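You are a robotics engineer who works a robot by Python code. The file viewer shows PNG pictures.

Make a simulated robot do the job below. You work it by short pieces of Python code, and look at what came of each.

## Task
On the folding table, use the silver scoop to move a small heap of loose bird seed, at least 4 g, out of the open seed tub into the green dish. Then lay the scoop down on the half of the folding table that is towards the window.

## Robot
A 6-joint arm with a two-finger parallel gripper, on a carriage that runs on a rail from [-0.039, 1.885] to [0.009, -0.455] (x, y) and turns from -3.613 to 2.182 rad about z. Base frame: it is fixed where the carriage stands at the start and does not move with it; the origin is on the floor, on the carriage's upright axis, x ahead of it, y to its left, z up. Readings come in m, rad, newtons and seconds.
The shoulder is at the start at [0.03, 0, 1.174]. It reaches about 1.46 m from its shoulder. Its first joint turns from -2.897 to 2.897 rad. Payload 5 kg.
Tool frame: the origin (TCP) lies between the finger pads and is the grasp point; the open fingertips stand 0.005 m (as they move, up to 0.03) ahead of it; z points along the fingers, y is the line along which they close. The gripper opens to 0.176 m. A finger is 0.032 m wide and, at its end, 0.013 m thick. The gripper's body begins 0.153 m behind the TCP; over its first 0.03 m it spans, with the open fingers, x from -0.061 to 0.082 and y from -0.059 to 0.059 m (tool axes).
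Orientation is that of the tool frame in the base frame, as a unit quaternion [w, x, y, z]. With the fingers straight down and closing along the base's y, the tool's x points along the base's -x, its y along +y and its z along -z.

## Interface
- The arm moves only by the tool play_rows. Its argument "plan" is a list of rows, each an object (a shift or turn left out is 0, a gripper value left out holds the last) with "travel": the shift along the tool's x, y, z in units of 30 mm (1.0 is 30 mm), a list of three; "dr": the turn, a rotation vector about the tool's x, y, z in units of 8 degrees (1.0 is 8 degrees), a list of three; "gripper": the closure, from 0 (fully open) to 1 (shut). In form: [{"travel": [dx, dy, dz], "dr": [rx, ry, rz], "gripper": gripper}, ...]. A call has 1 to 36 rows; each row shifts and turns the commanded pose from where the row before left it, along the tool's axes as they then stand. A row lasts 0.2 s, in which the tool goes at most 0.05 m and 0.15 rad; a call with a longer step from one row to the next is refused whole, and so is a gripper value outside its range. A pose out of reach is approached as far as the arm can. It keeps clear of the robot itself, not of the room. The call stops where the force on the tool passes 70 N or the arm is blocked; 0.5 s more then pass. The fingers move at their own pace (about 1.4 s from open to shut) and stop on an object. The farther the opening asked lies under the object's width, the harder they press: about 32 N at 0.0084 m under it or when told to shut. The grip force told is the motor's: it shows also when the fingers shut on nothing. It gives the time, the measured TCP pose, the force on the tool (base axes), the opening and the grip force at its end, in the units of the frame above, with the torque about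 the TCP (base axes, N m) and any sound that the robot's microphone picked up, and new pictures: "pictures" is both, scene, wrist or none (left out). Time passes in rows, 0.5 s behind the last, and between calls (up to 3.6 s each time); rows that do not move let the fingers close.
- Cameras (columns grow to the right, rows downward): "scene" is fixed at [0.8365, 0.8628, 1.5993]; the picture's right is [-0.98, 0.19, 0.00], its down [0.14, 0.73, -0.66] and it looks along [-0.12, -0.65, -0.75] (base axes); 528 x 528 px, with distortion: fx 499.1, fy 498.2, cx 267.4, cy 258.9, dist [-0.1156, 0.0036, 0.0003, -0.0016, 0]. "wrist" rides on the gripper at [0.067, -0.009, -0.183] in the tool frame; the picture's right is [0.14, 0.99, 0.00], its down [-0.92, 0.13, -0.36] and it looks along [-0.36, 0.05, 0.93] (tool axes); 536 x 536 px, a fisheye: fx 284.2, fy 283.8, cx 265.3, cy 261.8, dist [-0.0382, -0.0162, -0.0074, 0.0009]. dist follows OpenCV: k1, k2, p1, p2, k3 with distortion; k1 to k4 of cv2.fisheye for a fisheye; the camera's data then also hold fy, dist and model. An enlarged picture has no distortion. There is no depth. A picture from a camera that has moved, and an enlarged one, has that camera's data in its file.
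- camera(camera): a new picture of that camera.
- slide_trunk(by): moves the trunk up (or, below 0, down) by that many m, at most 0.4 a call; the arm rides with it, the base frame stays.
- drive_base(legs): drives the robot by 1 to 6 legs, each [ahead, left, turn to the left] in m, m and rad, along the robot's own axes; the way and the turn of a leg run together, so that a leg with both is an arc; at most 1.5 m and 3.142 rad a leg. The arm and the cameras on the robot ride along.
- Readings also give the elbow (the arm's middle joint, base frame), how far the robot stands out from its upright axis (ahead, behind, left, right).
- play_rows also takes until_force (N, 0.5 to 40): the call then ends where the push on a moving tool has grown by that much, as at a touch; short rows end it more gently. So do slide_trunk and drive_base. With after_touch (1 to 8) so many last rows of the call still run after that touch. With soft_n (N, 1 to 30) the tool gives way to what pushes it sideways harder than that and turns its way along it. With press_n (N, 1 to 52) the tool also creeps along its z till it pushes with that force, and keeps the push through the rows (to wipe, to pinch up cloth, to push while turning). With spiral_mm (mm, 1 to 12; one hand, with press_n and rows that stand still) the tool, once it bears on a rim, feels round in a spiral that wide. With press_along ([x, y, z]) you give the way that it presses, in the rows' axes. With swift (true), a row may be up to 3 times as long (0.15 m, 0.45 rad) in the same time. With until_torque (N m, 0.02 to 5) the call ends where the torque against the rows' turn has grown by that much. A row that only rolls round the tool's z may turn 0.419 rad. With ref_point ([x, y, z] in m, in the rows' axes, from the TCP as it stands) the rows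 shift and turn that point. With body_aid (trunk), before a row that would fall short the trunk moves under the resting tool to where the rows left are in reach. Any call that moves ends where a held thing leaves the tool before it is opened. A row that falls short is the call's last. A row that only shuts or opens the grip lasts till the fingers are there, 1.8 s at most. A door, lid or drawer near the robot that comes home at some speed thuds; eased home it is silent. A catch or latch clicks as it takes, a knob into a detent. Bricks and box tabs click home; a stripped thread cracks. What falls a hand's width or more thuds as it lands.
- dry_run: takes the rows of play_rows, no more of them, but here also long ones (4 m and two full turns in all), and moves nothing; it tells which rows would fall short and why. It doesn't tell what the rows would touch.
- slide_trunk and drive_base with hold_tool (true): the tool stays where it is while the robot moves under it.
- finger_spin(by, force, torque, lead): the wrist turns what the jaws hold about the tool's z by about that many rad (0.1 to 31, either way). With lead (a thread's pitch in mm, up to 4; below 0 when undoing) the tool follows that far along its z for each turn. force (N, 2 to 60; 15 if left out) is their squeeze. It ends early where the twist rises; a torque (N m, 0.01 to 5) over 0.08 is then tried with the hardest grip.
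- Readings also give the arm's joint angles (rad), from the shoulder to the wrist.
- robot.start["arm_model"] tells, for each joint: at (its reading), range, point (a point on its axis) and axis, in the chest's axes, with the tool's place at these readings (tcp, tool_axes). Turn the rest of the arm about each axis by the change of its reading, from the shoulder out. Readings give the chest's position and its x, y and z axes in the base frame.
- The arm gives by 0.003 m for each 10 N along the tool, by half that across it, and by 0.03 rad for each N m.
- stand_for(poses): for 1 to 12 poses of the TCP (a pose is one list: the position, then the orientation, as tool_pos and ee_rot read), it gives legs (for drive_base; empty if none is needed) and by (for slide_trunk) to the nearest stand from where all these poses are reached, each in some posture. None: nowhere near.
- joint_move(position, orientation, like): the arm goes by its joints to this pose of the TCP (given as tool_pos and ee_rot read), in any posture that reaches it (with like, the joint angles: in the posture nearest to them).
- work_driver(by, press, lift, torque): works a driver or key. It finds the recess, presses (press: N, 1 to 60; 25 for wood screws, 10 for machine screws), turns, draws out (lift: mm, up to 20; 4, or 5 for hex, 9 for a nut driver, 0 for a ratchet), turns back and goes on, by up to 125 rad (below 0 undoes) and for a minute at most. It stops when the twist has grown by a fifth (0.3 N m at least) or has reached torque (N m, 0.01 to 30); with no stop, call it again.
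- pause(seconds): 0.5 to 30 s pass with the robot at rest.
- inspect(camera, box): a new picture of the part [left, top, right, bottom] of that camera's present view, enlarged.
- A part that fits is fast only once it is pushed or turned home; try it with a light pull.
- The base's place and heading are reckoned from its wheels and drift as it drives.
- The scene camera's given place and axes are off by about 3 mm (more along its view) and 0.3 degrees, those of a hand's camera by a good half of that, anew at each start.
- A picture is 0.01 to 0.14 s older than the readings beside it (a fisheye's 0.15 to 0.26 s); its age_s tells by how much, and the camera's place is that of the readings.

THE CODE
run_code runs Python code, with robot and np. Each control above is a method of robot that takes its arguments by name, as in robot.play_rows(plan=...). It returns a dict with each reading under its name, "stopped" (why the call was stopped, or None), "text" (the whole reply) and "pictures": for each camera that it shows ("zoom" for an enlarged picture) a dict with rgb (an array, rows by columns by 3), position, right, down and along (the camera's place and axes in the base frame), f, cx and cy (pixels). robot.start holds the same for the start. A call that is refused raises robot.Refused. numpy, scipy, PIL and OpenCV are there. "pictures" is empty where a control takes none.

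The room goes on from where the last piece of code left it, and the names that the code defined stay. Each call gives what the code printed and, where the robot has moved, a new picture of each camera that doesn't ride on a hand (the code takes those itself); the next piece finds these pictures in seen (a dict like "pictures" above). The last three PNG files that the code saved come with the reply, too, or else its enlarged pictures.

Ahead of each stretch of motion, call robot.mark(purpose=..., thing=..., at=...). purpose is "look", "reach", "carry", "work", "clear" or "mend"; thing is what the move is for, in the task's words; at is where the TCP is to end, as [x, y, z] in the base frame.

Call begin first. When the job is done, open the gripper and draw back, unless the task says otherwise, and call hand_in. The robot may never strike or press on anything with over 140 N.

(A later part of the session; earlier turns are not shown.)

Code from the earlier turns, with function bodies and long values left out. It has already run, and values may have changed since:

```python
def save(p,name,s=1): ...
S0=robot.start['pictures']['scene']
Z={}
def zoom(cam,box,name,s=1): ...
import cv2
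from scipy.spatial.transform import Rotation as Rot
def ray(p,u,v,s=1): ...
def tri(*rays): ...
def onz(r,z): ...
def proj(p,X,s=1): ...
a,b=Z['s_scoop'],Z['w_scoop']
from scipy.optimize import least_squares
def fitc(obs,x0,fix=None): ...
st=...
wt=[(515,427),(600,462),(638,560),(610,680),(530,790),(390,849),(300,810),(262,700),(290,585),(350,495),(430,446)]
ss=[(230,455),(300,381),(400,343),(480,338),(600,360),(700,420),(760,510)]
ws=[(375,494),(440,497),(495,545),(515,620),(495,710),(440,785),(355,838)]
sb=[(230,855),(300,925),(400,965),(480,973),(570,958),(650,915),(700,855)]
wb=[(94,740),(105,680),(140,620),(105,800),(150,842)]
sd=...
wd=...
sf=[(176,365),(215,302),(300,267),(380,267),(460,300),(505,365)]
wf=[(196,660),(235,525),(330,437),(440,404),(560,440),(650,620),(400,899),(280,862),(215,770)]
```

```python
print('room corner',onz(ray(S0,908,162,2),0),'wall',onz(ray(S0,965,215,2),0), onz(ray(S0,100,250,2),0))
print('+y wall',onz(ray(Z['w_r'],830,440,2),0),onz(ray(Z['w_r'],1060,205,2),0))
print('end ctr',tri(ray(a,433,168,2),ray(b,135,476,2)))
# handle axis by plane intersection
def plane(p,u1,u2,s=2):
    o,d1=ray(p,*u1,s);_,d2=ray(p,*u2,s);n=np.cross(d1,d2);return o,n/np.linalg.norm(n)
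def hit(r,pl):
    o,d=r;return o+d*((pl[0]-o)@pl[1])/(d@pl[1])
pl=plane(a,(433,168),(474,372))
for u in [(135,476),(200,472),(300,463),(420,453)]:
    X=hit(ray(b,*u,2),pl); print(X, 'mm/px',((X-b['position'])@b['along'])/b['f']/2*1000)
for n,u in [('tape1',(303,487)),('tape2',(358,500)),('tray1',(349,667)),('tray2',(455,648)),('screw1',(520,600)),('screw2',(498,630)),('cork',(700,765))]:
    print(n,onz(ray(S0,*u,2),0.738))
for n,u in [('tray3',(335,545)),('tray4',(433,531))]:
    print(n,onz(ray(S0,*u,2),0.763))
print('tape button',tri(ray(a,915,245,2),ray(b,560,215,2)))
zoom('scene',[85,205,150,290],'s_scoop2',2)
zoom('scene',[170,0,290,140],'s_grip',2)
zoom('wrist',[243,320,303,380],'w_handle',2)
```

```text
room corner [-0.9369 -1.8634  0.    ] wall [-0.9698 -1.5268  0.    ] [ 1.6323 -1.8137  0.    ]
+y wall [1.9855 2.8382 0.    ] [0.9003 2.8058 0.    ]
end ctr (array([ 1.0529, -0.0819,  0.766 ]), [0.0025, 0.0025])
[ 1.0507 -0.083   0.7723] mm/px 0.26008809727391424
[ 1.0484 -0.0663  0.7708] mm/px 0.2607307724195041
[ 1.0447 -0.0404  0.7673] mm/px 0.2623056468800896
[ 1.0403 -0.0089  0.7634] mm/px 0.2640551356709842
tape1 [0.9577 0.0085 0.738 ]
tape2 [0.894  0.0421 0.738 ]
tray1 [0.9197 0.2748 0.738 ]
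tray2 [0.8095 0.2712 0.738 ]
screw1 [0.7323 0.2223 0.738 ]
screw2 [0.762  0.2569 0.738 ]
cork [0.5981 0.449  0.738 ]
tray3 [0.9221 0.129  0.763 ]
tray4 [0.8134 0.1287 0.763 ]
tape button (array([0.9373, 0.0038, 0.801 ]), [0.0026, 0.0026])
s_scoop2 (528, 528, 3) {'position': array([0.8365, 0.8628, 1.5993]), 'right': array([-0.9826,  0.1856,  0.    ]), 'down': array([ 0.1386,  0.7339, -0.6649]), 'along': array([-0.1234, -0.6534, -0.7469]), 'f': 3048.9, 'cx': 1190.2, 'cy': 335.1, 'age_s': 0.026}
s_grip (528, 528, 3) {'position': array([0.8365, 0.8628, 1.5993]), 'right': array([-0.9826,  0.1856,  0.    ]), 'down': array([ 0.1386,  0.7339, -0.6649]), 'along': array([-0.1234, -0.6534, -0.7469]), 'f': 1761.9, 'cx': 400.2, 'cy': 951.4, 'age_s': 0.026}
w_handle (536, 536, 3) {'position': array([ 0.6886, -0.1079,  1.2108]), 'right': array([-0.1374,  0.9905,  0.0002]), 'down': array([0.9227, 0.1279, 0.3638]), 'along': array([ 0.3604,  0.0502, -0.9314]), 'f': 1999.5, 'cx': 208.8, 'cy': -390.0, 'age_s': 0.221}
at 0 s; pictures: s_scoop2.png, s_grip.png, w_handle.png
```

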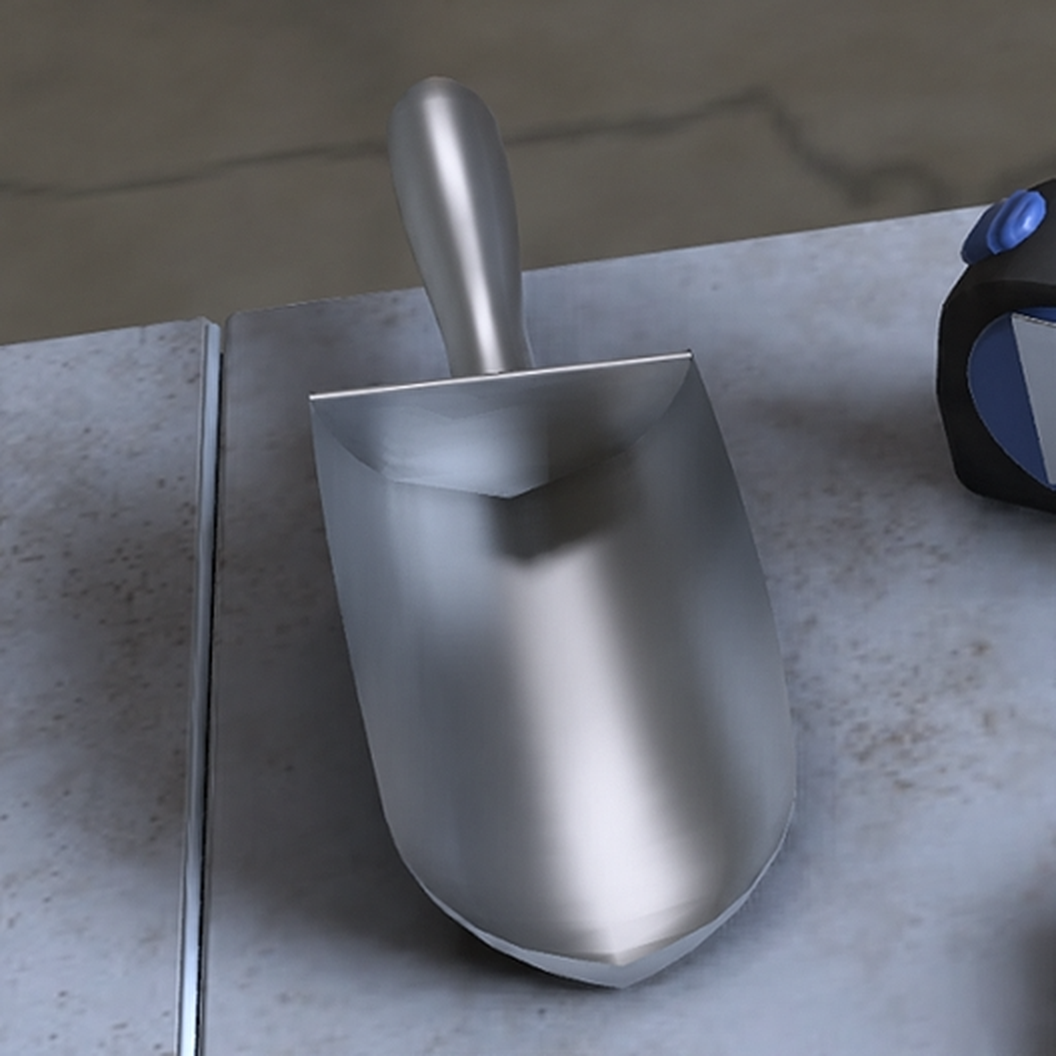

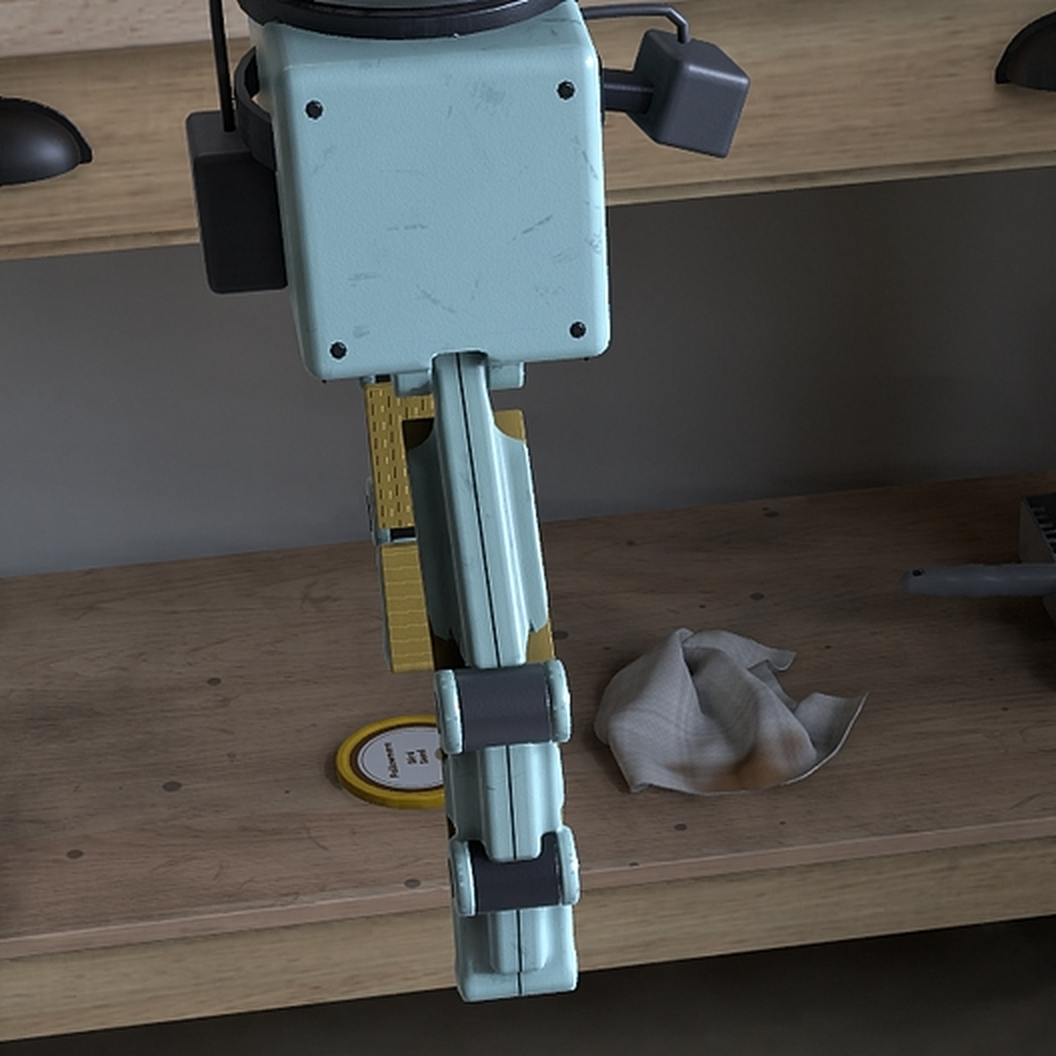

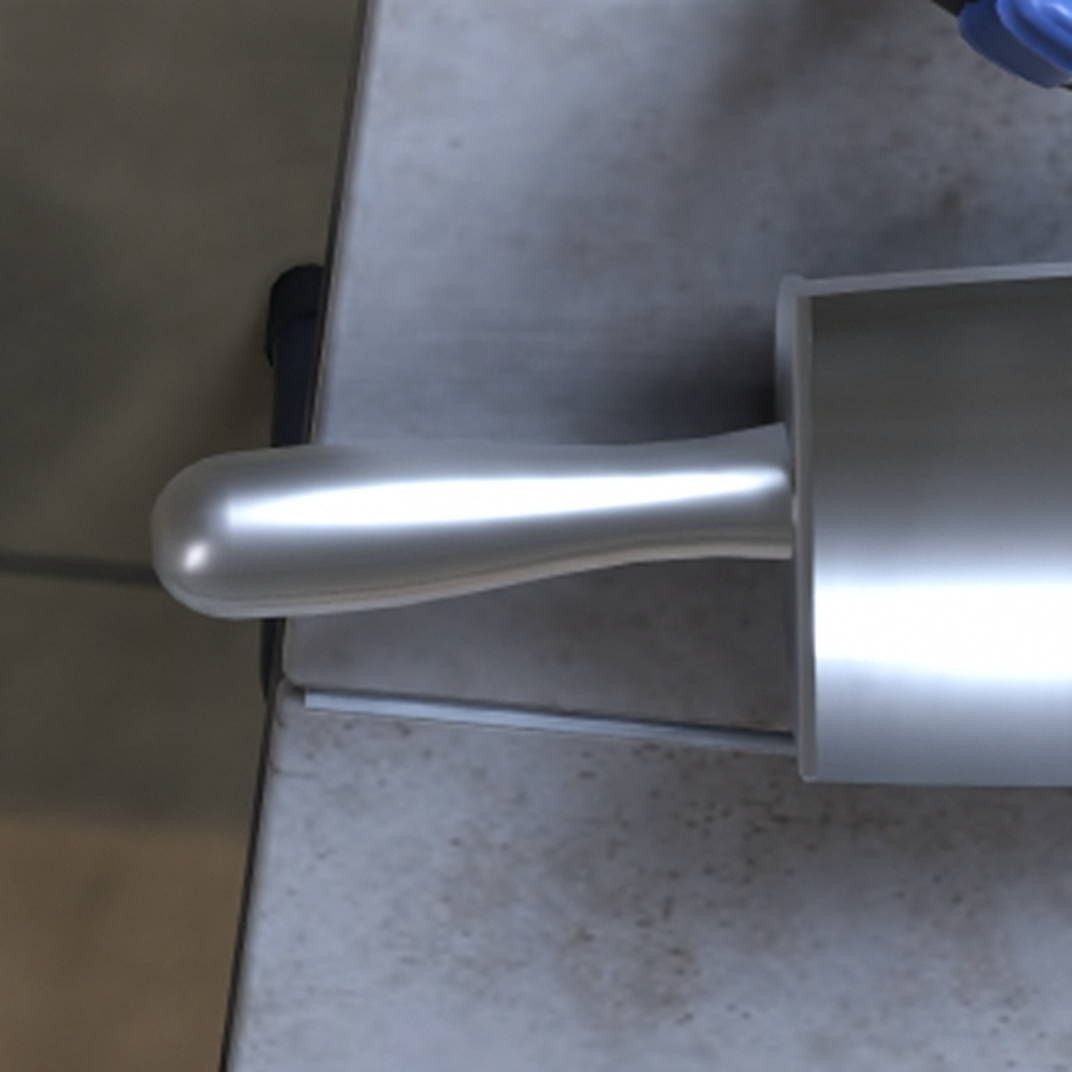

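```python
from scipy.spatial.transform import Slerp
UP=np.array([0,0,1.])
def hd(psi): return np.array([np.cos(np.radians(psi)),np.sin(np.radians(psi)),0])
def Rtool(psi,phi):
    d=hd(psi);p=np.radians(phi)
    z=np.sin(p)*d-np.cos(p)*UP;x=np.cos(p)*d+np.sin(p)*UP
    return Rot.from_matrix(np.stack([x,np.cross(z,x),z],1))
def pose(r):
    q=r['ee_rot'];return np.array(r['tool_pos'],float),Rot.from_quat([q[1],q[2],q[3],q[0]])
def rows(start,poses,grip=None):
    p,R=start;out=[]
    for i,(p2,R2) in enumerate(poses):
        row={'travel':(R.inv().apply(p2-p)/0.03).tolist(),'dr':((R.inv()*R2).as_rotvec()/np.radians(8)).tolist()}
        if grip is not None:
            g=grip[i] if hasattr(grip,'__len__') else grip
            if g is not None: row['gripper']=float(g)
        out.append(row);p,R=p2,R2
    return out
def ease(n,a=0.25):
    t=np.arange(1,n+1)/n
    v=1/(1-a)
    return np.clip(np.where(t<a,v*t*t/(2*a),np.where(t>1-a,1-v*(1-t)**2/(2*a),v*(t-a/2))),0,1)
def bez(P,t):
    P=[np.array(x,float) for x in P]
    while len(P)>1: P=[P[i]*(1-t)+P[i+1]*t for i in range(len(P)-1)]
    return P[0]
def seg(A,B,n,via=(),a=0.25):
    sl=Slerp([0,1],Rot.concatenate([A[1],B[1]]))
    return [(bez([A[0],*via,B[0]],t),sl(t)) for t in ease(n,a)]
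def stepmax(rs): return max(np.linalg.norm(r['travel'])*.03 for r in rs),max(np.linalg.norm(r['dr'])*np.radians(8) for r in rs)
cur=pose(robot.start)
PHI=55
Rg=Rtool(98,PHI)
Pg=np.array([1.049,-0.066,0.774])
Ppre=Pg-0.07*Rg.apply([0,0,1])+[0,0,0.03]
print(Ppre)
def tcp_for(tip,psi,th):
    f=np.cos(np.radians(th))*hd(psi)-np.sin(np.radians(th))*UP;u=np.sin(np.radians(th))*hd(psi)+np.cos(np.radians(th))*UP
    return np.array(tip)-0.19*f+0.03*u,Rtool(psi,PHI-th)
for psi in (120,135,150):
    keys=[(Ppre,Rg),(Pg,Rg),(Pg+[0,0,.15],Rg),tcp_for([.68,.12,.9],psi,0),tcp_for([.575,.169,.87],psi,50),tcp_for([.575,.169,.78],psi,50),tcp_for([.545,.2,.87],psi,-10),tcp_for([.645,0,.85],psi,-10),tcp_for([.645,0,.77],psi,60),tcp_for([.70,.17,.745],psi,0)]
    print(psi,robot.dry_run(plan=rows(cur,keys))['text'])
path=seg(cur,(Ppre,Rg),18,via=[[0.98,-0.15,0.97]])
rs=rows(cur,path,0.62);print(stepmax(rs));print(robot.dry_run(plan=rs)['text'])
```

```text
[ 1.057  -0.1228  0.8442]
120 would fall short: row 1, 2 (row 1: the arm is stretched; short by 0.029 m and 0.14 rad; another posture of the arm reaches the last pose; with body_aid the robot looks for a place from which the rows are in reach)
135 would fall short: row 1, 2 (row 1: the arm is stretched; short by 0.029 m and 0.14 rad; another posture of the arm reaches the last pose; with body_aid the robot looks for a place from which the rows are in reach)
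150 would fall short: row 1, 2, 8 (row 1: the arm is stretched; short by 0.029 m and 0.14 rad; another posture of the arm reaches the last pose; with body_aid the robot looks for a place from which the rows are in reach)
(np.float64(0.030880337006183634), np.float64(0.12411196380464674))
would fall short: row 14, 15, 16, 17 (row 14: the arm is stretched; short by 0.011 m and 0.052 rad; no clear posture reaches the last pose from here; it does with the tool turned by [0.035, -0.297, -0.436] rad about the base axes; with body_aid the robot looks for a place from which the rows are in reach)
at 0 s; pictures: scene
```

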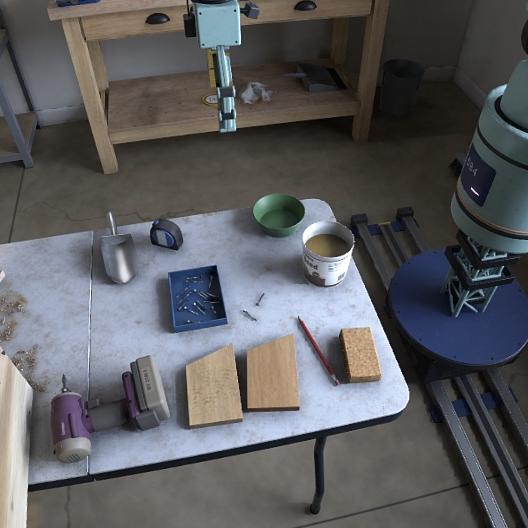

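```python
AM=robot.start['arm_model'];CH=np.array(robot.start['chest position'])
def fk(q):
    p=np.array(AM['tcp']);R=Rot.from_matrix(np.array(AM['tool_axes']).T)
    for i in range(6,-1,-1):
        if i==2: continue
        ax=np.array(AM['axis'][i]);r=Rot.from_rotvec(ax/np.linalg.norm(ax)*(q[i]-AM['at'][i]));o=np.array(AM['point'][i])
        p=o+r.apply(p-o);R=r*R
    return p+CH,R
def ik(P,q0):
    idx=[0,1,3,4,5,6]
    def f(x):
        q=np.zeros(7);q[idx]=x;p,R=fk(q);return np.r_[p-P[0],0.3*(R.inv()*P[1]).as_rotvec()]
    s=least_squares(f,np.array(q0)[idx]);q=np.zeros(7);q[idx]=s.x;return q,np.abs(s.fun).max()
for PHI in (40,45,48):
    Rg=Rtool(98,PHI);Ppre=Pg+[0.003,-0.02,0.075];psi=135
    keys=[(Ppre,Rg),(Pg,Rg),(Pg+[0,0,.15],Rg),tcp_for([.68,.12,.9],psi,0),tcp_for([.575,.169,.87],psi,50),tcp_for([.575,.169,.78],psi,50),tcp_for([.545,.2,.9],psi,-20),tcp_for([.645,0,.85],psi,-10),tcp_for([.645,0,.77],psi,60),tcp_for([.70,.17,.745],psi,0)]
    print(PHI,robot.dry_run(plan=rows(cur,keys))['text'])
    q=AM['at']
    for k in keys:
        q,e=ik(k,q);print('  ',q,round(e,4))
```

```text
40 every row is in reach
   [0.2752 1.3751 0.     0.6174 0.6311 1.4935 0.9927] 0.0
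   [0.2583 1.4413 0.     0.624  0.642  1.426  0.9615] 0.0
   [0.2583 1.2743 0.     0.695  0.6359 1.503  1.019 ] 0.0
   [0.1744 1.0207 0.     1.3049 0.3817 1.4289 0.4358] 0.0
   [-0.2396  0.4323  0.      2.1736 -0.3357  0.4671  1.3202] 0.0
   [-0.2396  0.5647  0.      2.2208 -0.5204  0.303   1.5186] 0.0
   [0.1589 1.1087 0.     1.5396 0.536  1.4624 0.2831] 0.0
   [0.3265 1.2032 0.     1.1624 0.3462 1.5931 0.3155] 0.0
   [-0.0556  0.5759  0.      2.2396  1.8928 -0.2723 -1.0943] 0.0
   [0.1197 1.2123 0.     1.2243 0.4231 1.3121 0.4269] 0.0
45 every row is in reach
   [0.293  1.4308 0.     0.5252 0.6971 1.5798 0.9999] 0.0
   [0.2763 1.4996 0.     0.5238 0.7045 1.5184 0.968 ] 0.0
   [0.2763 1.3186 0.     0.6317 0.7034 1.5742 1.0153] 0.0
   [0.1871 1.0651 0.     1.2437 0.41   1.5272 0.4302] 0.0
   [-0.1991  0.4428  0.      2.1381 -0.1474  0.517   1.111 ] 0.0
   [-0.1991  0.5708  0.      2.1857 -0.2168  0.3442  1.187 ] 0.0
   [0.1679 1.1519 0.     1.4946 0.5525 1.5499 0.2788] 0.0
   [0.3344 1.2536 0.     1.0885 0.3683 1.6999 0.3206] 0.0
   [-0.0213  0.5762  0.      2.1954 -0.7973  0.2641  1.5689] 0.0
   [0.1331 1.2587 0.     1.1502 0.449  1.4205 0.4232] 0.0
48 every row is in reach
   [0.3029 1.4708 0.     0.4559 0.7382 1.6359 1.0139] 0.0
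   [0.2863 1.5427 0.     0.4462 0.7433 1.5797 0.9832] 0.0
   [0.2863 1.3477 0.     0.5893 0.7443 1.6178 1.0183] 0.0
   [0.194  1.0924 0.     1.207  0.4272 1.5855 0.429 ] 0.0
   [-0.1756  0.4514  0.      2.1163 -0.0543  0.5546  1.0068] 0.0
   [-0.1756  0.577   0.      2.1638 -0.0768  0.3818  1.0319] 0.0
   [0.1725 1.178  0.     1.4684 0.5628 1.6016 0.2771] 0.0
   [0.3385 1.2846 0.     1.0438 0.3826 1.7634 0.3256] 0.0
   [-0.0014  0.5793  0.      2.168  -0.5495  0.2856  1.3069] 0.0
   [0.1405 1.2878 0.     1.1044 0.4649 1.4853 0.4235] 0.0
at 0 s; pictures: scene
```

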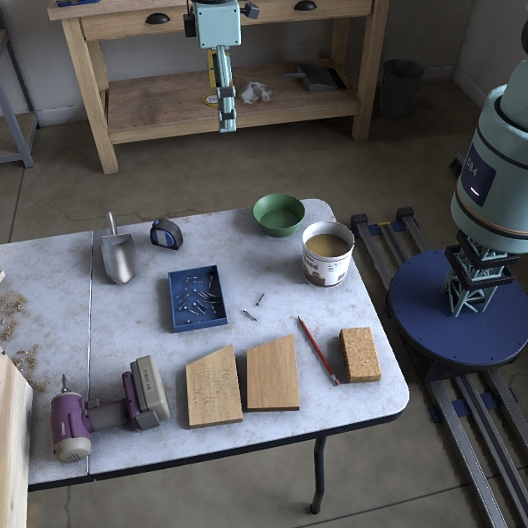

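```python
PHI=48;Rg=Rtool(98,PHI);Ppre=Pg+[0.004,-0.028,0.06]
path=seg(cur,(Ppre,Rg),16,via=[[1.0,-0.12,0.97]],a=0.2)
rs=rows(cur,path,0.66);print(stepmax(rs));d=robot.dry_run(plan=rs)['text'];print(d)
if d.startswith('every'):
    robot.mark(purpose='reach',thing='silver scoop',at=Pg.tolist())
    r=robot.play_rows(plan=rs,pictures='wrist');print(r['text']);cmd=path[-1]
    W1=robot.camera(camera='wrist')['pictures']['wrist'];save(W1,'w1.png',2)
    print(Ppre,(pose(r)[1].inv()*Rg).as_rotvec())
```

```text
(np.float64(0.035230717142600454), np.float64(0.126628092766956))
every row is in reach
time_s: 3.7
tool_pos: [1.0525, -0.0948, 0.8355]
ee_rot: [-0.31, 0.599, 0.689, 0.266]
wrist_force: [0.0, -0.2, -0.8]
torque: [-0.01, -0.01, -0.01]
opening: 0.0601
finger_force: 0.1
joint angles: [0.311, 1.511, 0.0, 0.391, 0.737, 1.662, 1.028]
elbow: [0.651, -0.2012, 1.1675]
joints allow a turn about the tool's z of: [1.92, -4.014]
trunk travel left (down, up): [-0.141, 0.209]
robot x, y, heading: [0.001, 0.0029, 0.002]
stands out: [1.143, 0.247, 2.118, 0.687]
chest position: [-0.0008, -0.0007, 1.1734]
chest axes: [[1.0, 0.0, 0.0001], [0.0, 1.0, 0.0], [-0.0001, 0.0, 1.0]]
[ 1.053 -0.094  0.834] [-0.0048 -0.0036 -0.0022]
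at 4 s; pictures: scene, w1.png
```

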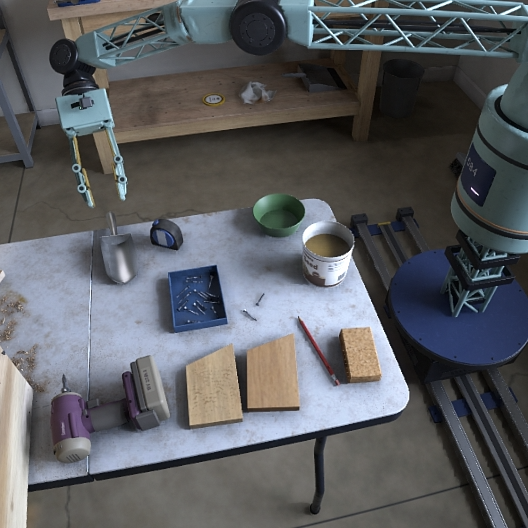

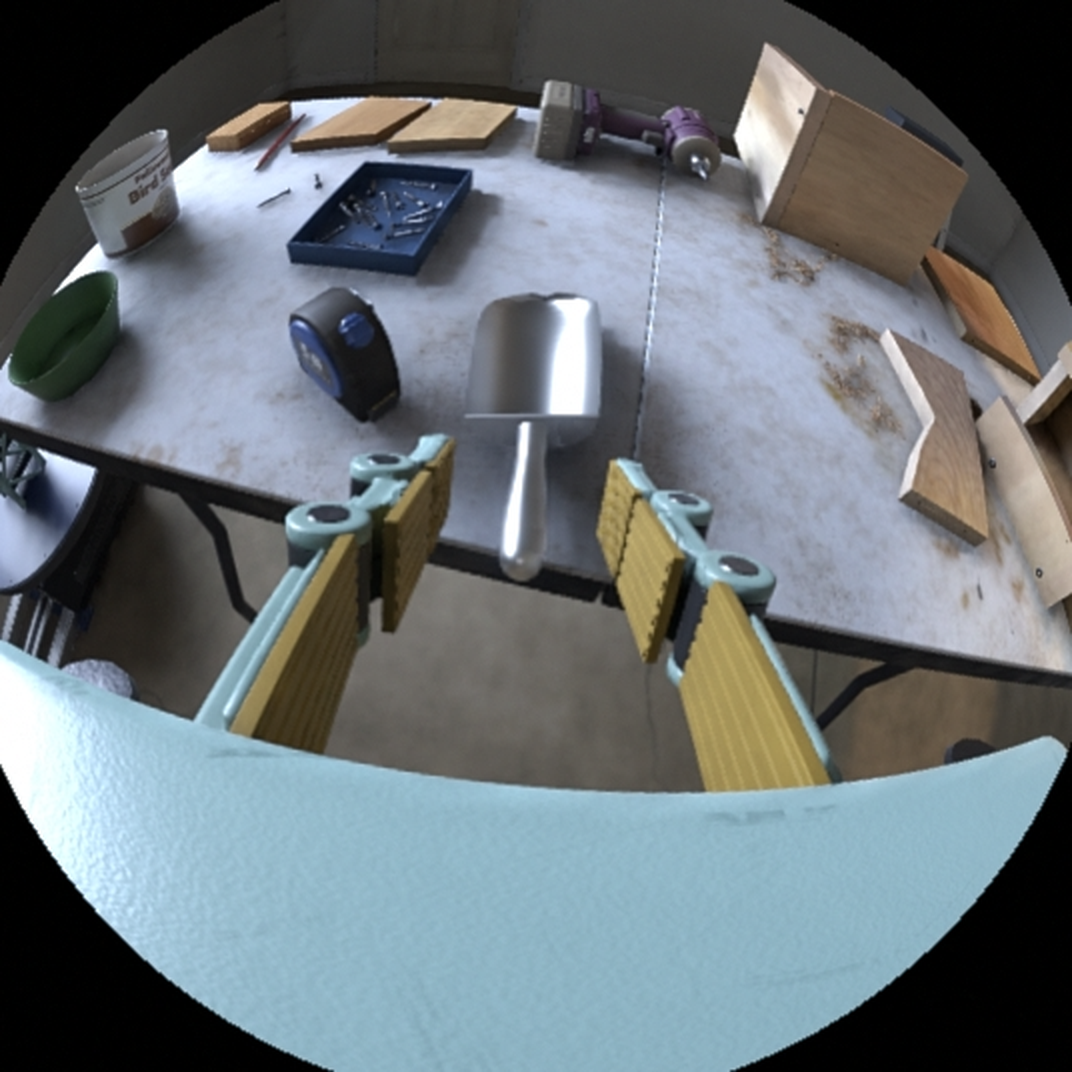

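```python
zoom('wrist',[190,135,350,295],'w1_scoop',2)
zoom('wrist',[222,138,312,228],'w1_bowl',2)
zoom('scene',[55,145,165,255],'s1_f',2)
```

```text
w1_scoop (536, 536, 3) {'position': array([ 1.0576, -0.1872,  1.0071]), 'right': array([0.9682, 0.2295, 0.0996]), 'down': array([ 0.2495, -0.86  , -0.4451]), 'along': array([-0.0165,  0.4558, -0.89  ]), 'f': 848.6, 'cx': 250.9, 'cy': 429.7, 'age_s': 0.206}
w1_bowl (536, 536, 3) {'position': array([ 1.0576, -0.1872,  1.0071]), 'right': array([0.9682, 0.2295, 0.0996]), 'down': array([ 0.2495, -0.86  , -0.4451]), 'along': array([-0.0165,  0.4558, -0.89  ]), 'f': 1504.5, 'cx': 257.9, 'cy': 716.2, 'age_s': 0.206}
s1_f (528, 528, 3) {'position': array([0.8365, 0.8628, 1.5993]), 'right': array([-0.9826,  0.1856,  0.    ]), 'down': array([ 0.1386,  0.7339, -0.6649]), 'along': array([-0.1234, -0.6534, -0.7469]), 'f': 2285.5, 'cx': 998.7, 'cy': 541.5, 'age_s': 0.044}
at 4 s; pictures: w1_scoop.png, w1_bowl.png, s1_f.png
```

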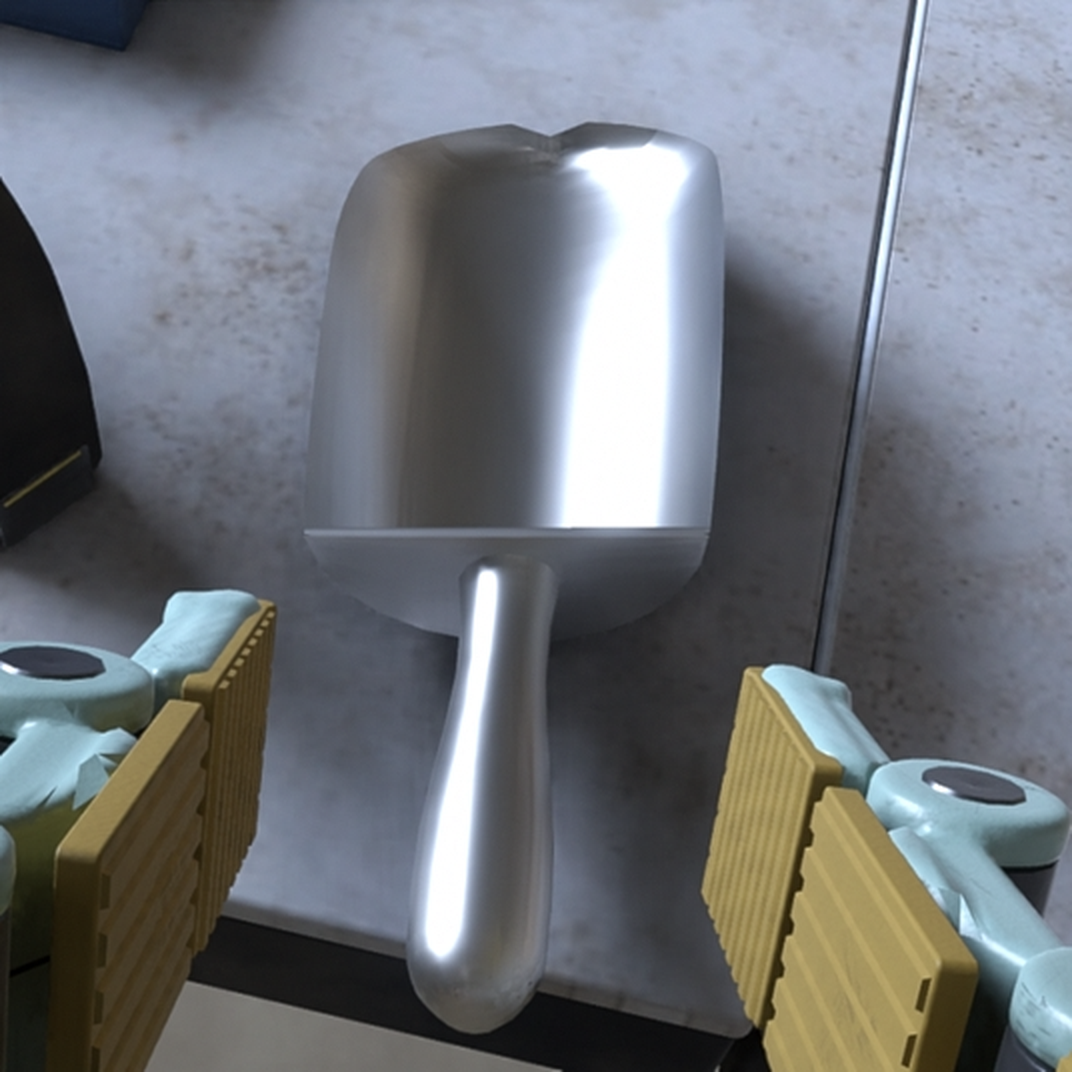

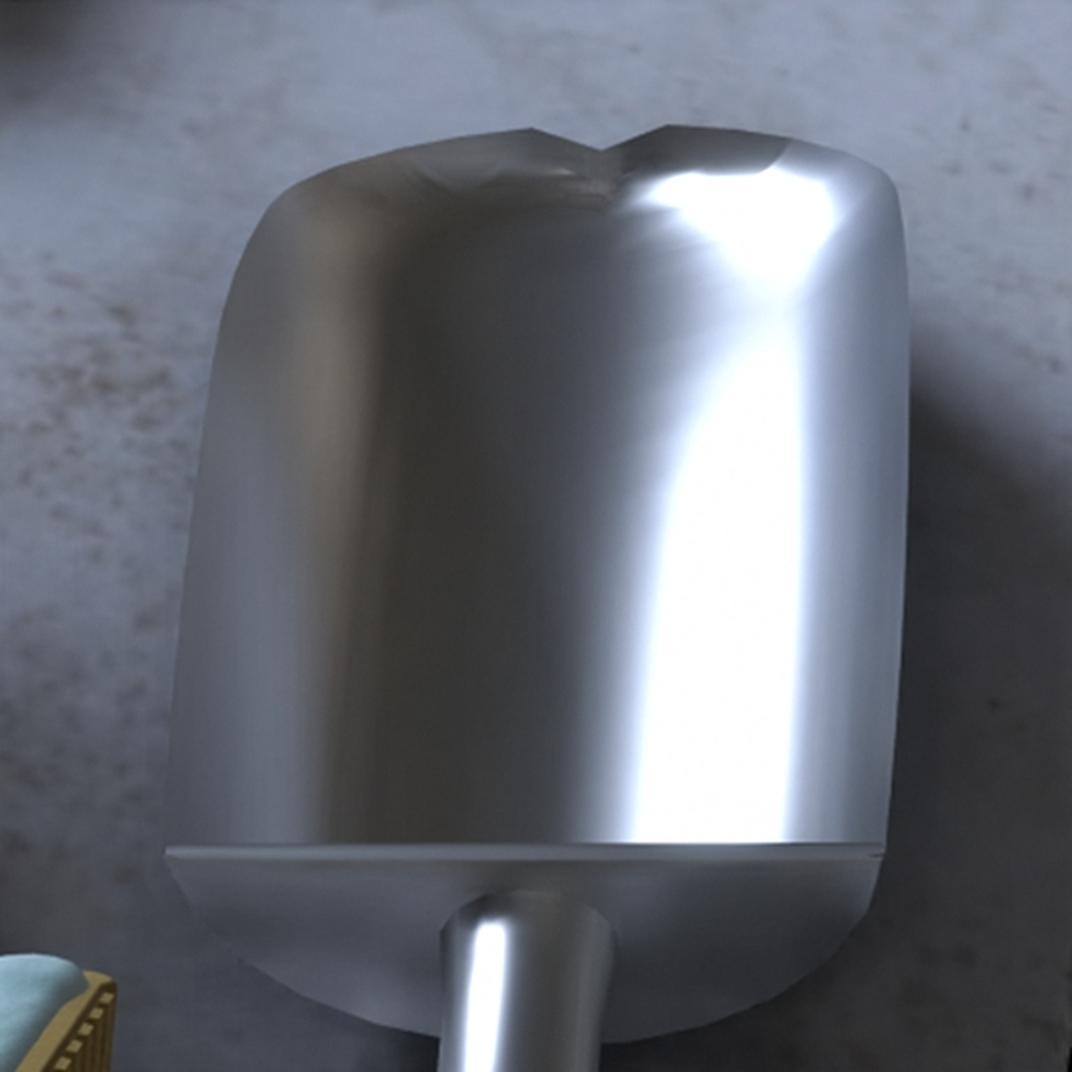

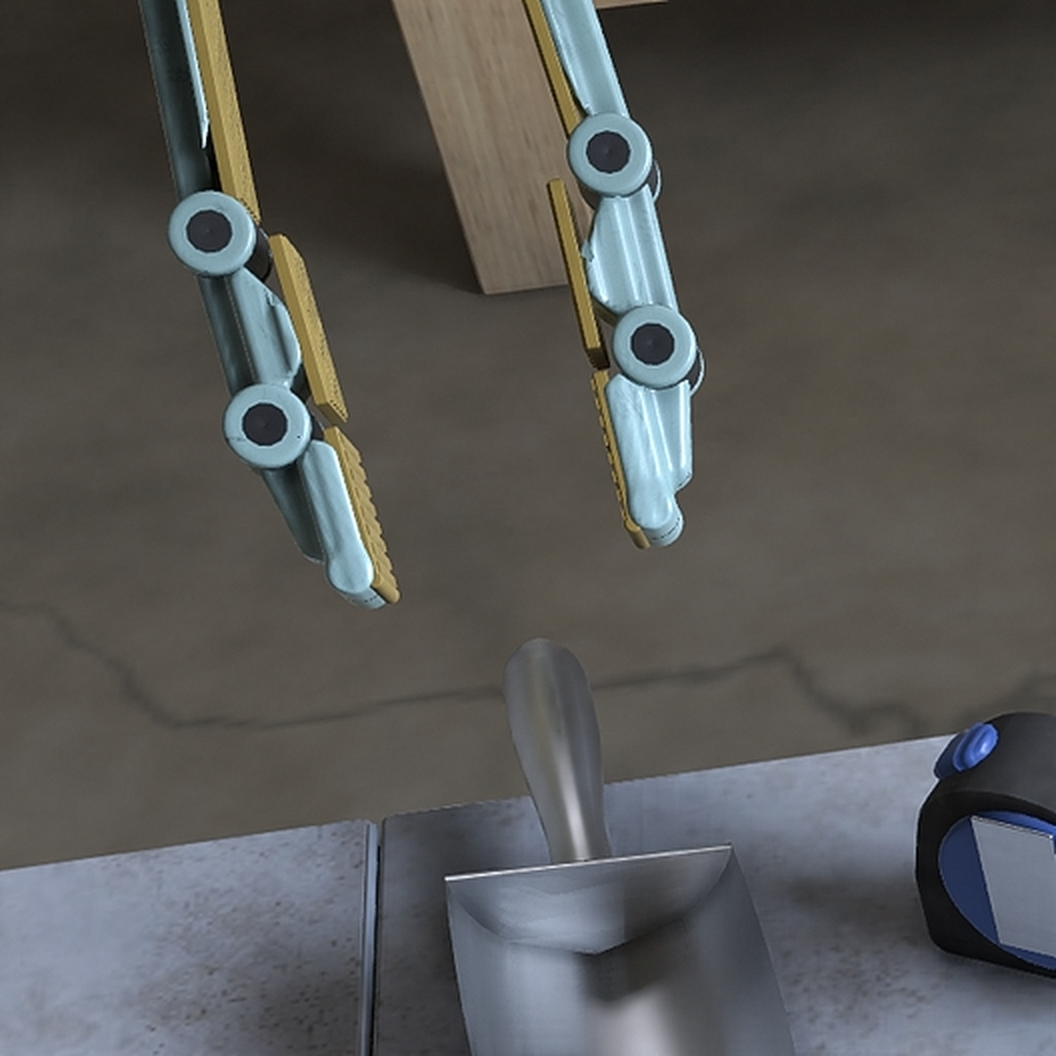

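```python
c=Z['w1_scoop'];sf_=Z['s1_f']
obs={'bc+x':((324,393),(435,602),(709,532)),'bc-x':((641,355),(431,343),(305,532)),'tip':((582,866),(904,413),(551,137)),'hend':((433,168),(137,476),(476,965)),'seam':((243,331),(163,556),(745,1040))}
PT={}
for n,(u1,u2,u3) in obs.items():
    X,e=tri(ray(a,*u1,2),ray(b,*u2,2),ray(c,*u3,2));X2,e2=tri(ray(b,*u2,2),ray(c,*u3,2));X3,e3=tri(ray(a,*u1,2),ray(c,*u3,2))
    print(n,X,e,'| ww',X2,e2,'| sw',X3,e3);PT[n]=X2
p1,R1=pose(r)
for n,u,v in [('L tip top',(275,604),(637,532)),('R tip top',(747,669),(388,585)),('L rear',(214,686),(604,374)),('R rear',(815,770),(337,430))]:
    X,e=tri(ray(c,*u,2),ray(sf_,*v,2));print(n,R1.inv().apply(X-p1),e)
for n,u,v in [('peakL',(512,124),(907,390)),('peakR',(588,122),(906,445))]:
    print(n,tri(ray(c,*u,2),ray(b,*v,2)))
print('stain',tri(ray(c,163,318,2),ray(b,508,303,2)))
```

```text
bc+x [1.073  0.0011 0.7773] [0.003, 0.0029, 0.0003] | ww [ 1.073  -0.001   0.7807] [0.0004, 0.0004] | sw [1.0719 0.0023 0.7758] [0.0012, 0.0012]
bc-x [ 1.0044 -0.0107  0.7636] [0.0016, 0.0017, 0.0011] | ww [ 1.0048 -0.0117  0.7654] [0.0008, 0.0008] | sw [ 1.0038 -0.0094  0.7633] [0.0008, 0.0008]
tip [1.0217 0.1242 0.7447] [0.002, 0.0018, 0.0003] | ww [1.0222 0.1227 0.7465] [0.0002, 0.0002] | sw [1.0209 0.1251 0.744 ] [0.0009, 0.0009]
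hend [ 1.0532 -0.0819  0.7657] [0.0025, 0.0023, 0.0005] | ww [ 1.0537 -0.0828  0.7681] [0.0006, 0.0006] | sw [ 1.0523 -0.0818  0.7638] [0.001, 0.001]
seam [ 1.1036 -0.0689  0.7347] [0.0026, 0.004, 0.0023] | ww [ 1.101  -0.0715  0.7422] [0.0016, 0.0016] | sw [ 1.1025 -0.0685  0.7317] [0.0006, 0.0006]
L tip top [ 0.0134 -0.0324  0.0343] [0.0016, 0.0016]
R tip top [0.0134 0.0298 0.0336] [0.0017, 0.0017]
L rear [ 0.0135 -0.0341 -0.0065] [0.0017, 0.0017]
R rear [ 0.0132  0.032  -0.0071] [0.0014, 0.0014]
peakL (array([1.0134, 0.1207, 0.7487]), [0.0, 0.0])
peakR (array([1.0294, 0.1239, 0.7512]), [0.0002, 0.0002])
stain (array([0.9751, 0.0015, 0.7908]), [0.0035, 0.0035])
at 4 s; pictures: none, as the robot has not moved
```

```python
Rg=Rtool(99.6,PHI);Pg=np.array([1.051,-0.069,0.7755])
path=seg(cmd,(Pg,Rg),6,a=0.3)
rs=rows(cmd,path,[0.68,0.70,0.72,0.74,0.76,0.78])+[{'gripper':1.0},{}]
print(robot.dry_run(plan=rs)['text'])
robot.mark(purpose='reach',thing='silver scoop',at=Pg.tolist())
r=robot.play_rows(plan=rs,pictures='wrist');print(r['text']);cmd=path[-1];rg=r
print(Pg,(pose(r)[1].inv()*Rg).as_rotvec())
zoom('wrist',[170,90,370,290],'w2_scoop',2)
zoom('scene',[60,175,175,290],'s2_f',2)
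```

```text
every row is in reach
time_s: 6.2
tool_pos: [1.049, -0.0682, 0.7764]
ee_rot: [-0.311, 0.59, 0.696, 0.265]
wrist_force: [0.0, 0.7, -0.2]
mean force: [0.02, 0.2, 0.12]
torque: [-0.04, -0.02, 0.0]
opening: 0.0221
finger_force: 31.6
joint angles: [0.288, 1.587, 0.0, 0.337, 0.738, 1.646, 1.009]
elbow: [0.6523, -0.1816, 1.118]
joints allow a turn about the tool's z of: [1.92, -4.014]
trunk travel left (down, up): [-0.141, 0.209]
robot x, y, heading: [0.001, 0.0029, 0.002]
stands out: [1.147, 0.247, 2.118, 0.687]
chest position: [-0.0007, -0.0007, 1.1733]
chest axes: [[1.0, 0.0, 0.0], [0.0, 1.0, 0.0], [0.0, 0.0, 1.0]]
[ 1.051  -0.069   0.7755] [ 0.0042 -0.0043 -0.0012]
w2_scoop (536, 536, 3) {'position': array([ 1.0544, -0.1618,  0.9494]), 'right': array([0.9621, 0.2527, 0.1031]), 'down': array([ 0.2718, -0.8531, -0.4453]), 'along': array([-0.0247,  0.4564, -0.8894]), 'f': 609.9, 'cx': 253.4, 'cy': 467.6, 'age_s': 0.205}
s2_f (528, 528, 3) {'position': array([0.8365, 0.8628, 1.5993]), 'right': array([-0.9826,  0.1856,  0.    ]), 'down': array([ 0.1386,  0.7339, -0.6649]), 'along': array([-0.1234, -0.6534, -0.7469]), 'f': 2207.9, 'cx': 938.1, 'cy': 384.1, 'age_s': 0.043}
at 6 s; pictures: scene, w2_scoop.png, s2_f.png
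```

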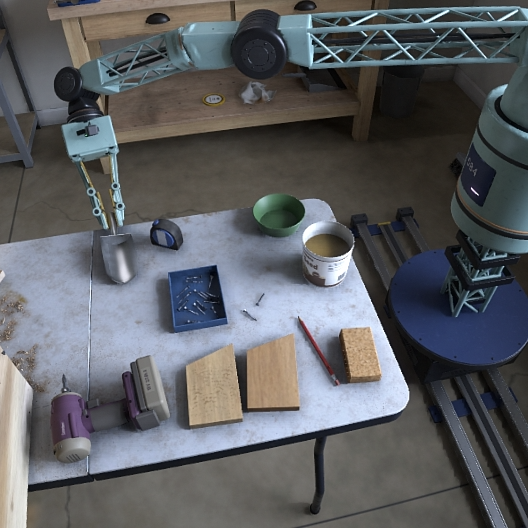

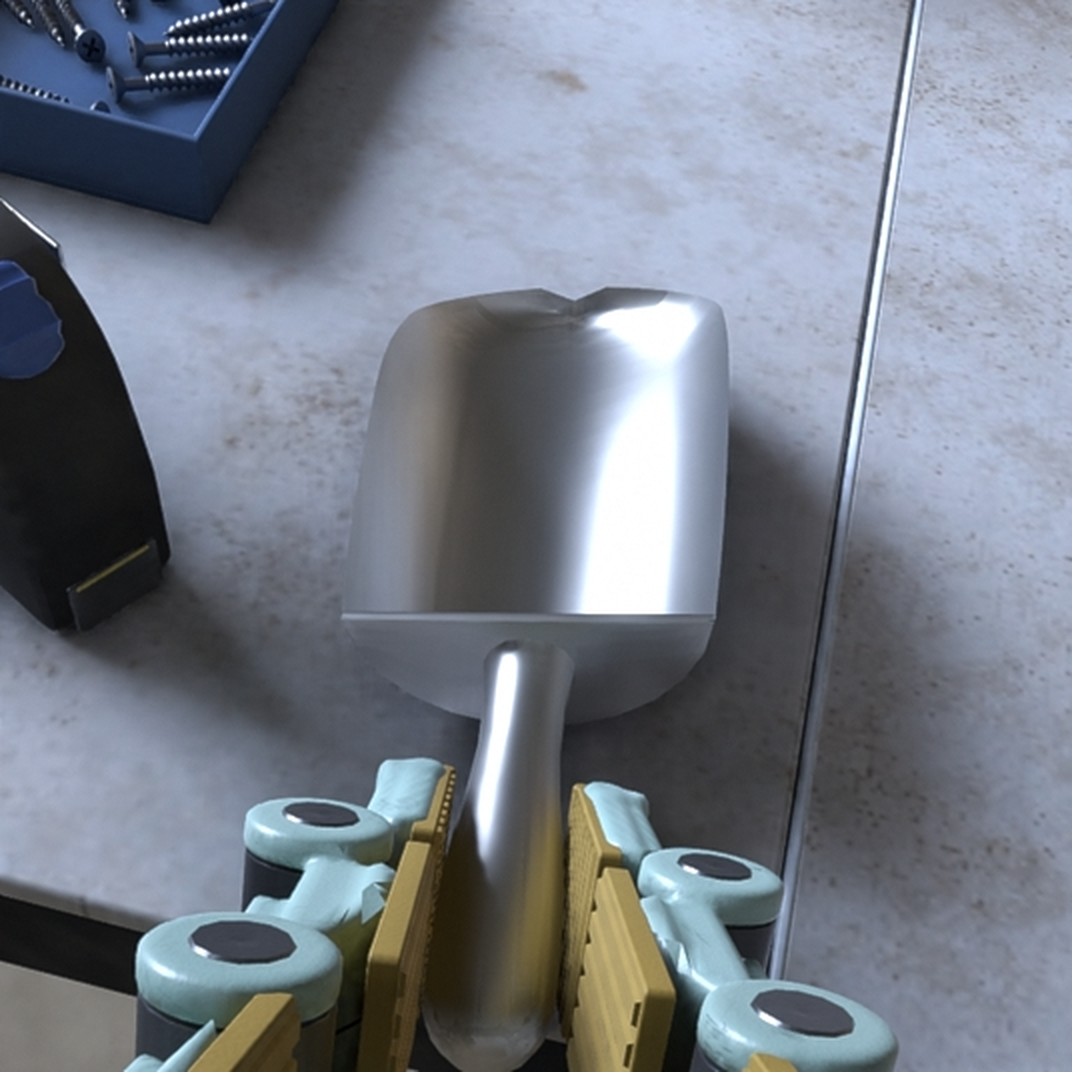

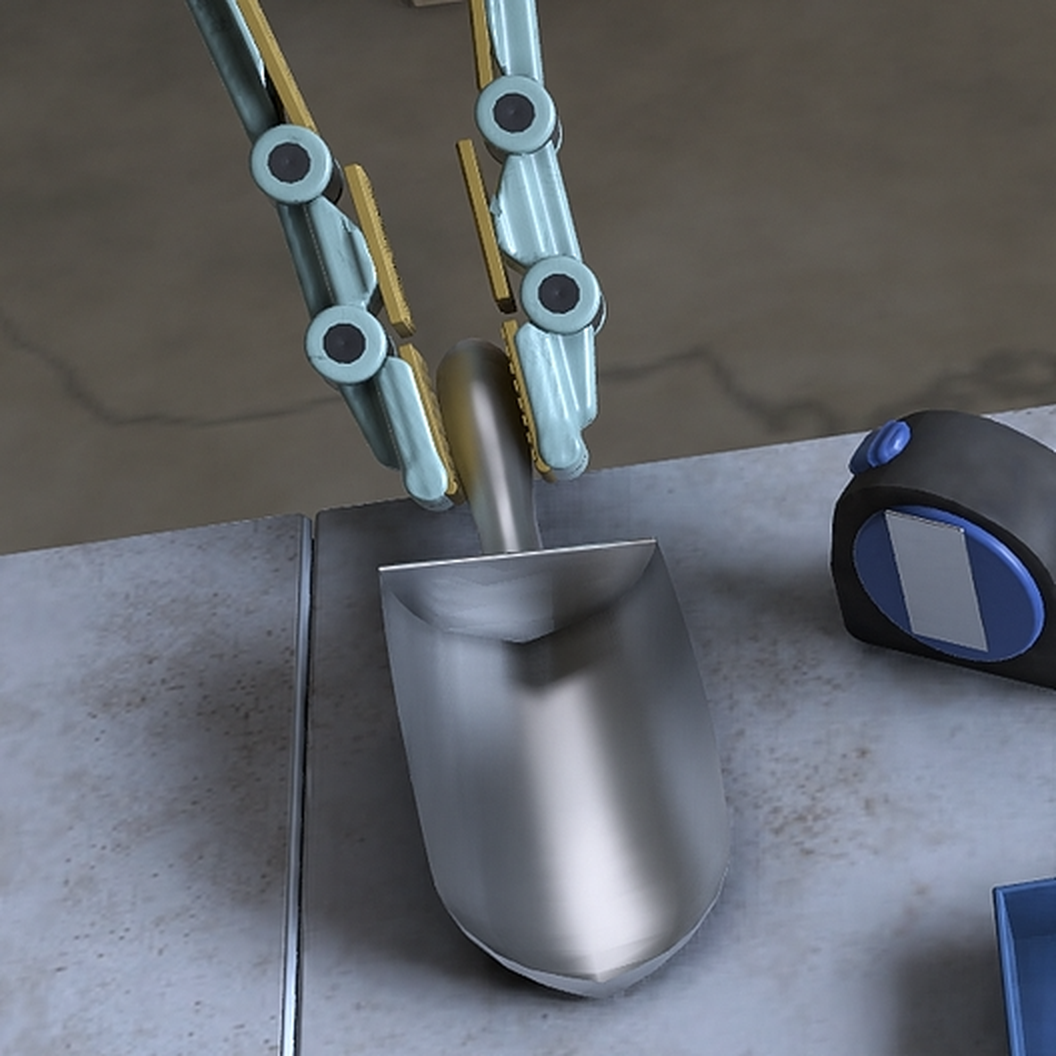

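```python
cR=np.array([1.073,0.0,0.779]);cL=np.array([1.0046,-0.0112,0.7645]);tipW=np.array([1.022,0.1234,0.7456])
O=(cR+cL)/2;l_=(cL-cR)/np.linalg.norm(cL-cR);f_=np.cross(l_,UP);f_/=np.linalg.norm(f_);u_=np.cross(f_,l_)
Rs0=Rot.from_matrix(np.stack([f_,l_,u_],1));print(Rs0.as_euler('ZYX',degrees=True),np.linalg.norm(cL-cR),'tip',Rs0.inv().apply(tipW-O))
out={ 'aR':(a,-1,[(331,460),(343,545),(362,640),(380,725),(397,772),(420,808),(460,836),(520,858)]),
      'aL':(a,1,[(665,420),(690,495),(712,580),(727,665),(727,725),(715,770),(690,805),(640,841)]),
      'bR':(b,-1,[(520,604),(600,604),(680,603),(740,596),(800,580),(845,552),(880,512),(900,468)]),
      'bL':(b,1,[(520,345),(600,340),(680,336),(750,329),(800,320),(845,319),(880,340),(902,375)]),
      'cR':(c,-1,[(716,460),(721,380),(723,290),(722,210),(717,160),(695,140),(655,128),(620,123)]),
      'cL':(c,1,[(308,450),(316,360),(327,280),(342,205),(362,168),(395,147),(440,134),(480,127)])}
ss_=np.array([0,.03,.06,.08,.095,.108,.118,.125,.1285,.1300])
from scipy.interpolate import PchipInterpolator as Pc
tS=Rs0.inv().apply(tipW-O)
def rimc(x,n=200):
    w=np.r_[.0354,x[:8],0];h=np.r_[0,x[8:16],tS[2]];t=np.linspace(0,9,n);k=np.arange(10)
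    return Pc(k,ss_)(t),Pc(k,w)(t),Pc(k,h)(t)
offs={}
for nm,cam,us in [('a',a,[(324,393),(641,355),(582,866)]),('b',b,[(435,602),(431,347),(904,413)]),('c',c,[(709,532),(305,532),(551,137)])]:
    offs[nm]=(np.array(us)-proj(cam,np.array([cR,cL,tipW]),2)).mean(0)
def res(x):
    s,w,h=rimc(x);rr=[]
    for k,(cam,sg,pts) in out.items():
        uv=proj(cam,O+Rs0.apply(np.stack([s,sg*w,h],1)),2)+offs[k[0]]
        for p in pts:
            d=np.linalg.norm(uv-p,axis=1);i=min(d.argmin(),len(d)-2);t=uv[i+1]-uv[i];t/=np.linalg.norm(t);e=np.array(p)-uv[i]
            rr.append(t[0]*e[1]-t[1]*e[0])
    return np.r_[rr,300*np.diff(np.r_[.0354,x[:8],0],2),300*np.diff(np.r_[0,x[8:],tS[2]],2)]
x0=np.r_[.035,.035,.034,.033,.03,.024,.016,.008, 0,-.002,-.005,-.009,-.013,-.017,-.021,-.024]
sol=least_squares(res,x0,x_scale=0.001);print(np.abs(sol.fun).max());print(np.c_[ss_[1:-1],sol.x[:8],sol.x[8:]])
# keel points in the symmetric plane
mid=(O,l_)
print('back keel',Rs0.inv().apply(hit(ray(a,*(np.array([490,477])-offs['a']),2),(O,f_))-O))
cb=Z['w1_bowl']
for u in [(205,925),(265,975),(350,1012),(435,1035),(620,1040),(700,1027),(800,983),(868,908)]:
    print(Rs0.inv().apply(hit(ray(cb,*u,2),(O-0.001*f_,f_))-O))
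```

```text
[ 99.2992   0.     -11.816 ] 0.07081136914366226 tip [ 0.13    0.0012 -0.0265]
6.381103555727238
[[ 0.03    0.0367  0.0017]
 [ 0.06    0.0374  0.0012]
 [ 0.08    0.0374 -0.0011]
 [ 0.095   0.0371 -0.0053]
 [ 0.108   0.0343 -0.0142]
 [ 0.118   0.0295 -0.0166]
 [ 0.125   0.02   -0.0207]
 [ 0.1285  0.0124 -0.0223]]
back keel [-0.      0.0006 -0.0328]
[-0.001   0.0327 -0.0094]
[-0.001   0.0281 -0.018 ]
[-0.001   0.0202 -0.0246]
[-0.001   0.0117 -0.0289]
[-0.001  -0.0079 -0.0299]
[-0.001  -0.0164 -0.0275]
[-0.001  -0.027  -0.0198]
[-0.001  -0.0339 -0.0075]
at 6 s; pictures: none, as the robot has not moved
```

```python
sW=np.array([0,.03,.06,.08,.095,.108,.118,.125,.1285,.130]);wW=np.array([.0354,.0365,.037,.037,.0365,.034,.029,.020,.012,0.0005]);hW=np.array([0,0.001,0.001,-.001,-.005,-.012,-.017,-.021,-.023,-.0265])
kW=np.array([-.033,-.033,-.033,-.033,-.033,-.033,-.033,-.0325,-.031,-.0275])
cloud=[]
for s in np.r_[np.arange(0,.12,.002),np.arange(.12,.1301,.001)]:
    w,h,k=[np.interp(s,sW,v) for v in (wW,hW,kW)]
    amax=np.arccos(np.clip(min(h,0)/k,0,1))
    for t in np.linspace(-1,1,21):
        cloud.append([s,w*np.sin(t*amax)/np.sin(amax),k*np.cos(t*amax)])
cloud=np.array(cloud);TIP=np.array([.13,0,-.0265]);cl=cloud-TIP
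TUB=np.array([0.5756,0.1692,0.]);ZR=0.8435;ZS=0.807
def Rsc(psi,th,roll=0): return Rot.from_euler('ZYX',[psi,th,roll],degrees=True)
def tubclear(P):
    rr=np.hypot(P[:,0],P[:,1]);z=P[:,2];Rin=0.0532-(ZR-np.minimum(z,ZR))*0.045
    return np.where(z<ZR,np.minimum(Rin-rr,z-0.742),np.hypot(rr-0.0535,z-ZR)).min()
def clr(x,z,th): return tubclear(Rsc(0,th).apply(cl)+[x,0,z])
for th in range(10,75,5):
    o=[]
    for m in (0.002,0.004):
        best=None
        for z in np.arange(0.85,0.745,-0.001):
            xs=[x for x in np.arange(-0.04,0.052,0.001) if clr(x,z,th)>=m]
            if not xs: break
            best=(round(z,3),round(min(xs),3),round(max(xs),3))
        o.append([float(v) for v in best])
    xs=[x for x in np.arange(-0.05,0.052,0.001) if clr(x,ZS,th)>=0.004]
    print(th,o,'at surface',(round(min(xs),3),round(max(xs),3)) if xs else None)
```

```text
10 [[0.834, 0.049, 0.05], [0.837, 0.044, 0.048]] at surface None
15 [[0.825, 0.048, 0.049], [0.828, 0.045, 0.047]] at surface None
20 [[0.816, 0.047, 0.048], [0.819, 0.045, 0.046]] at surface None
25 [[0.806, 0.047, 0.047], [0.81, 0.044, 0.045]] at surface None
30 [[0.796, 0.046, 0.046], [0.8, 0.043, 0.043]] at surface (np.float64(0.031), np.float64(0.044))
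35 [[0.786, 0.044, 0.044], [0.791, 0.04, 0.041]] at surface (np.float64(0.017), np.float64(0.042))
40 [[0.775, 0.042, 0.042], [0.779, 0.04, 0.04]] at surface (np.float64(0.007), np.float64(0.041))
45 [[0.762, 0.04, 0.04], [0.768, 0.037, 0.037]] at surface (np.float64(-0.002), np.float64(0.04))
50 [[0.749, 0.037, 0.037], [0.756, 0.034, 0.034]] at surface (np.float64(-0.009), np.float64(0.037))
55 [[0.746, 0.025, 0.034], [0.748, 0.027, 0.031]] at surface (np.float64(-0.015), np.float64(0.035))
60 [[0.746, 0.013, 0.031], [0.747, 0.015, 0.028]] at surface (np.float64(-0.02), np.float64(0.032))
65 [[0.746, 0.002, 0.027], [0.747, 0.004, 0.024]] at surface (np.float64(-0.025), np.float64(0.029))
70 [[0.746, -0.008, 0.024], [0.747, -0.007, 0.02]] at surface (np.float64(-0.029), np.float64(0.026))
at 6 s; pictures: none, as the robot has not moved
```

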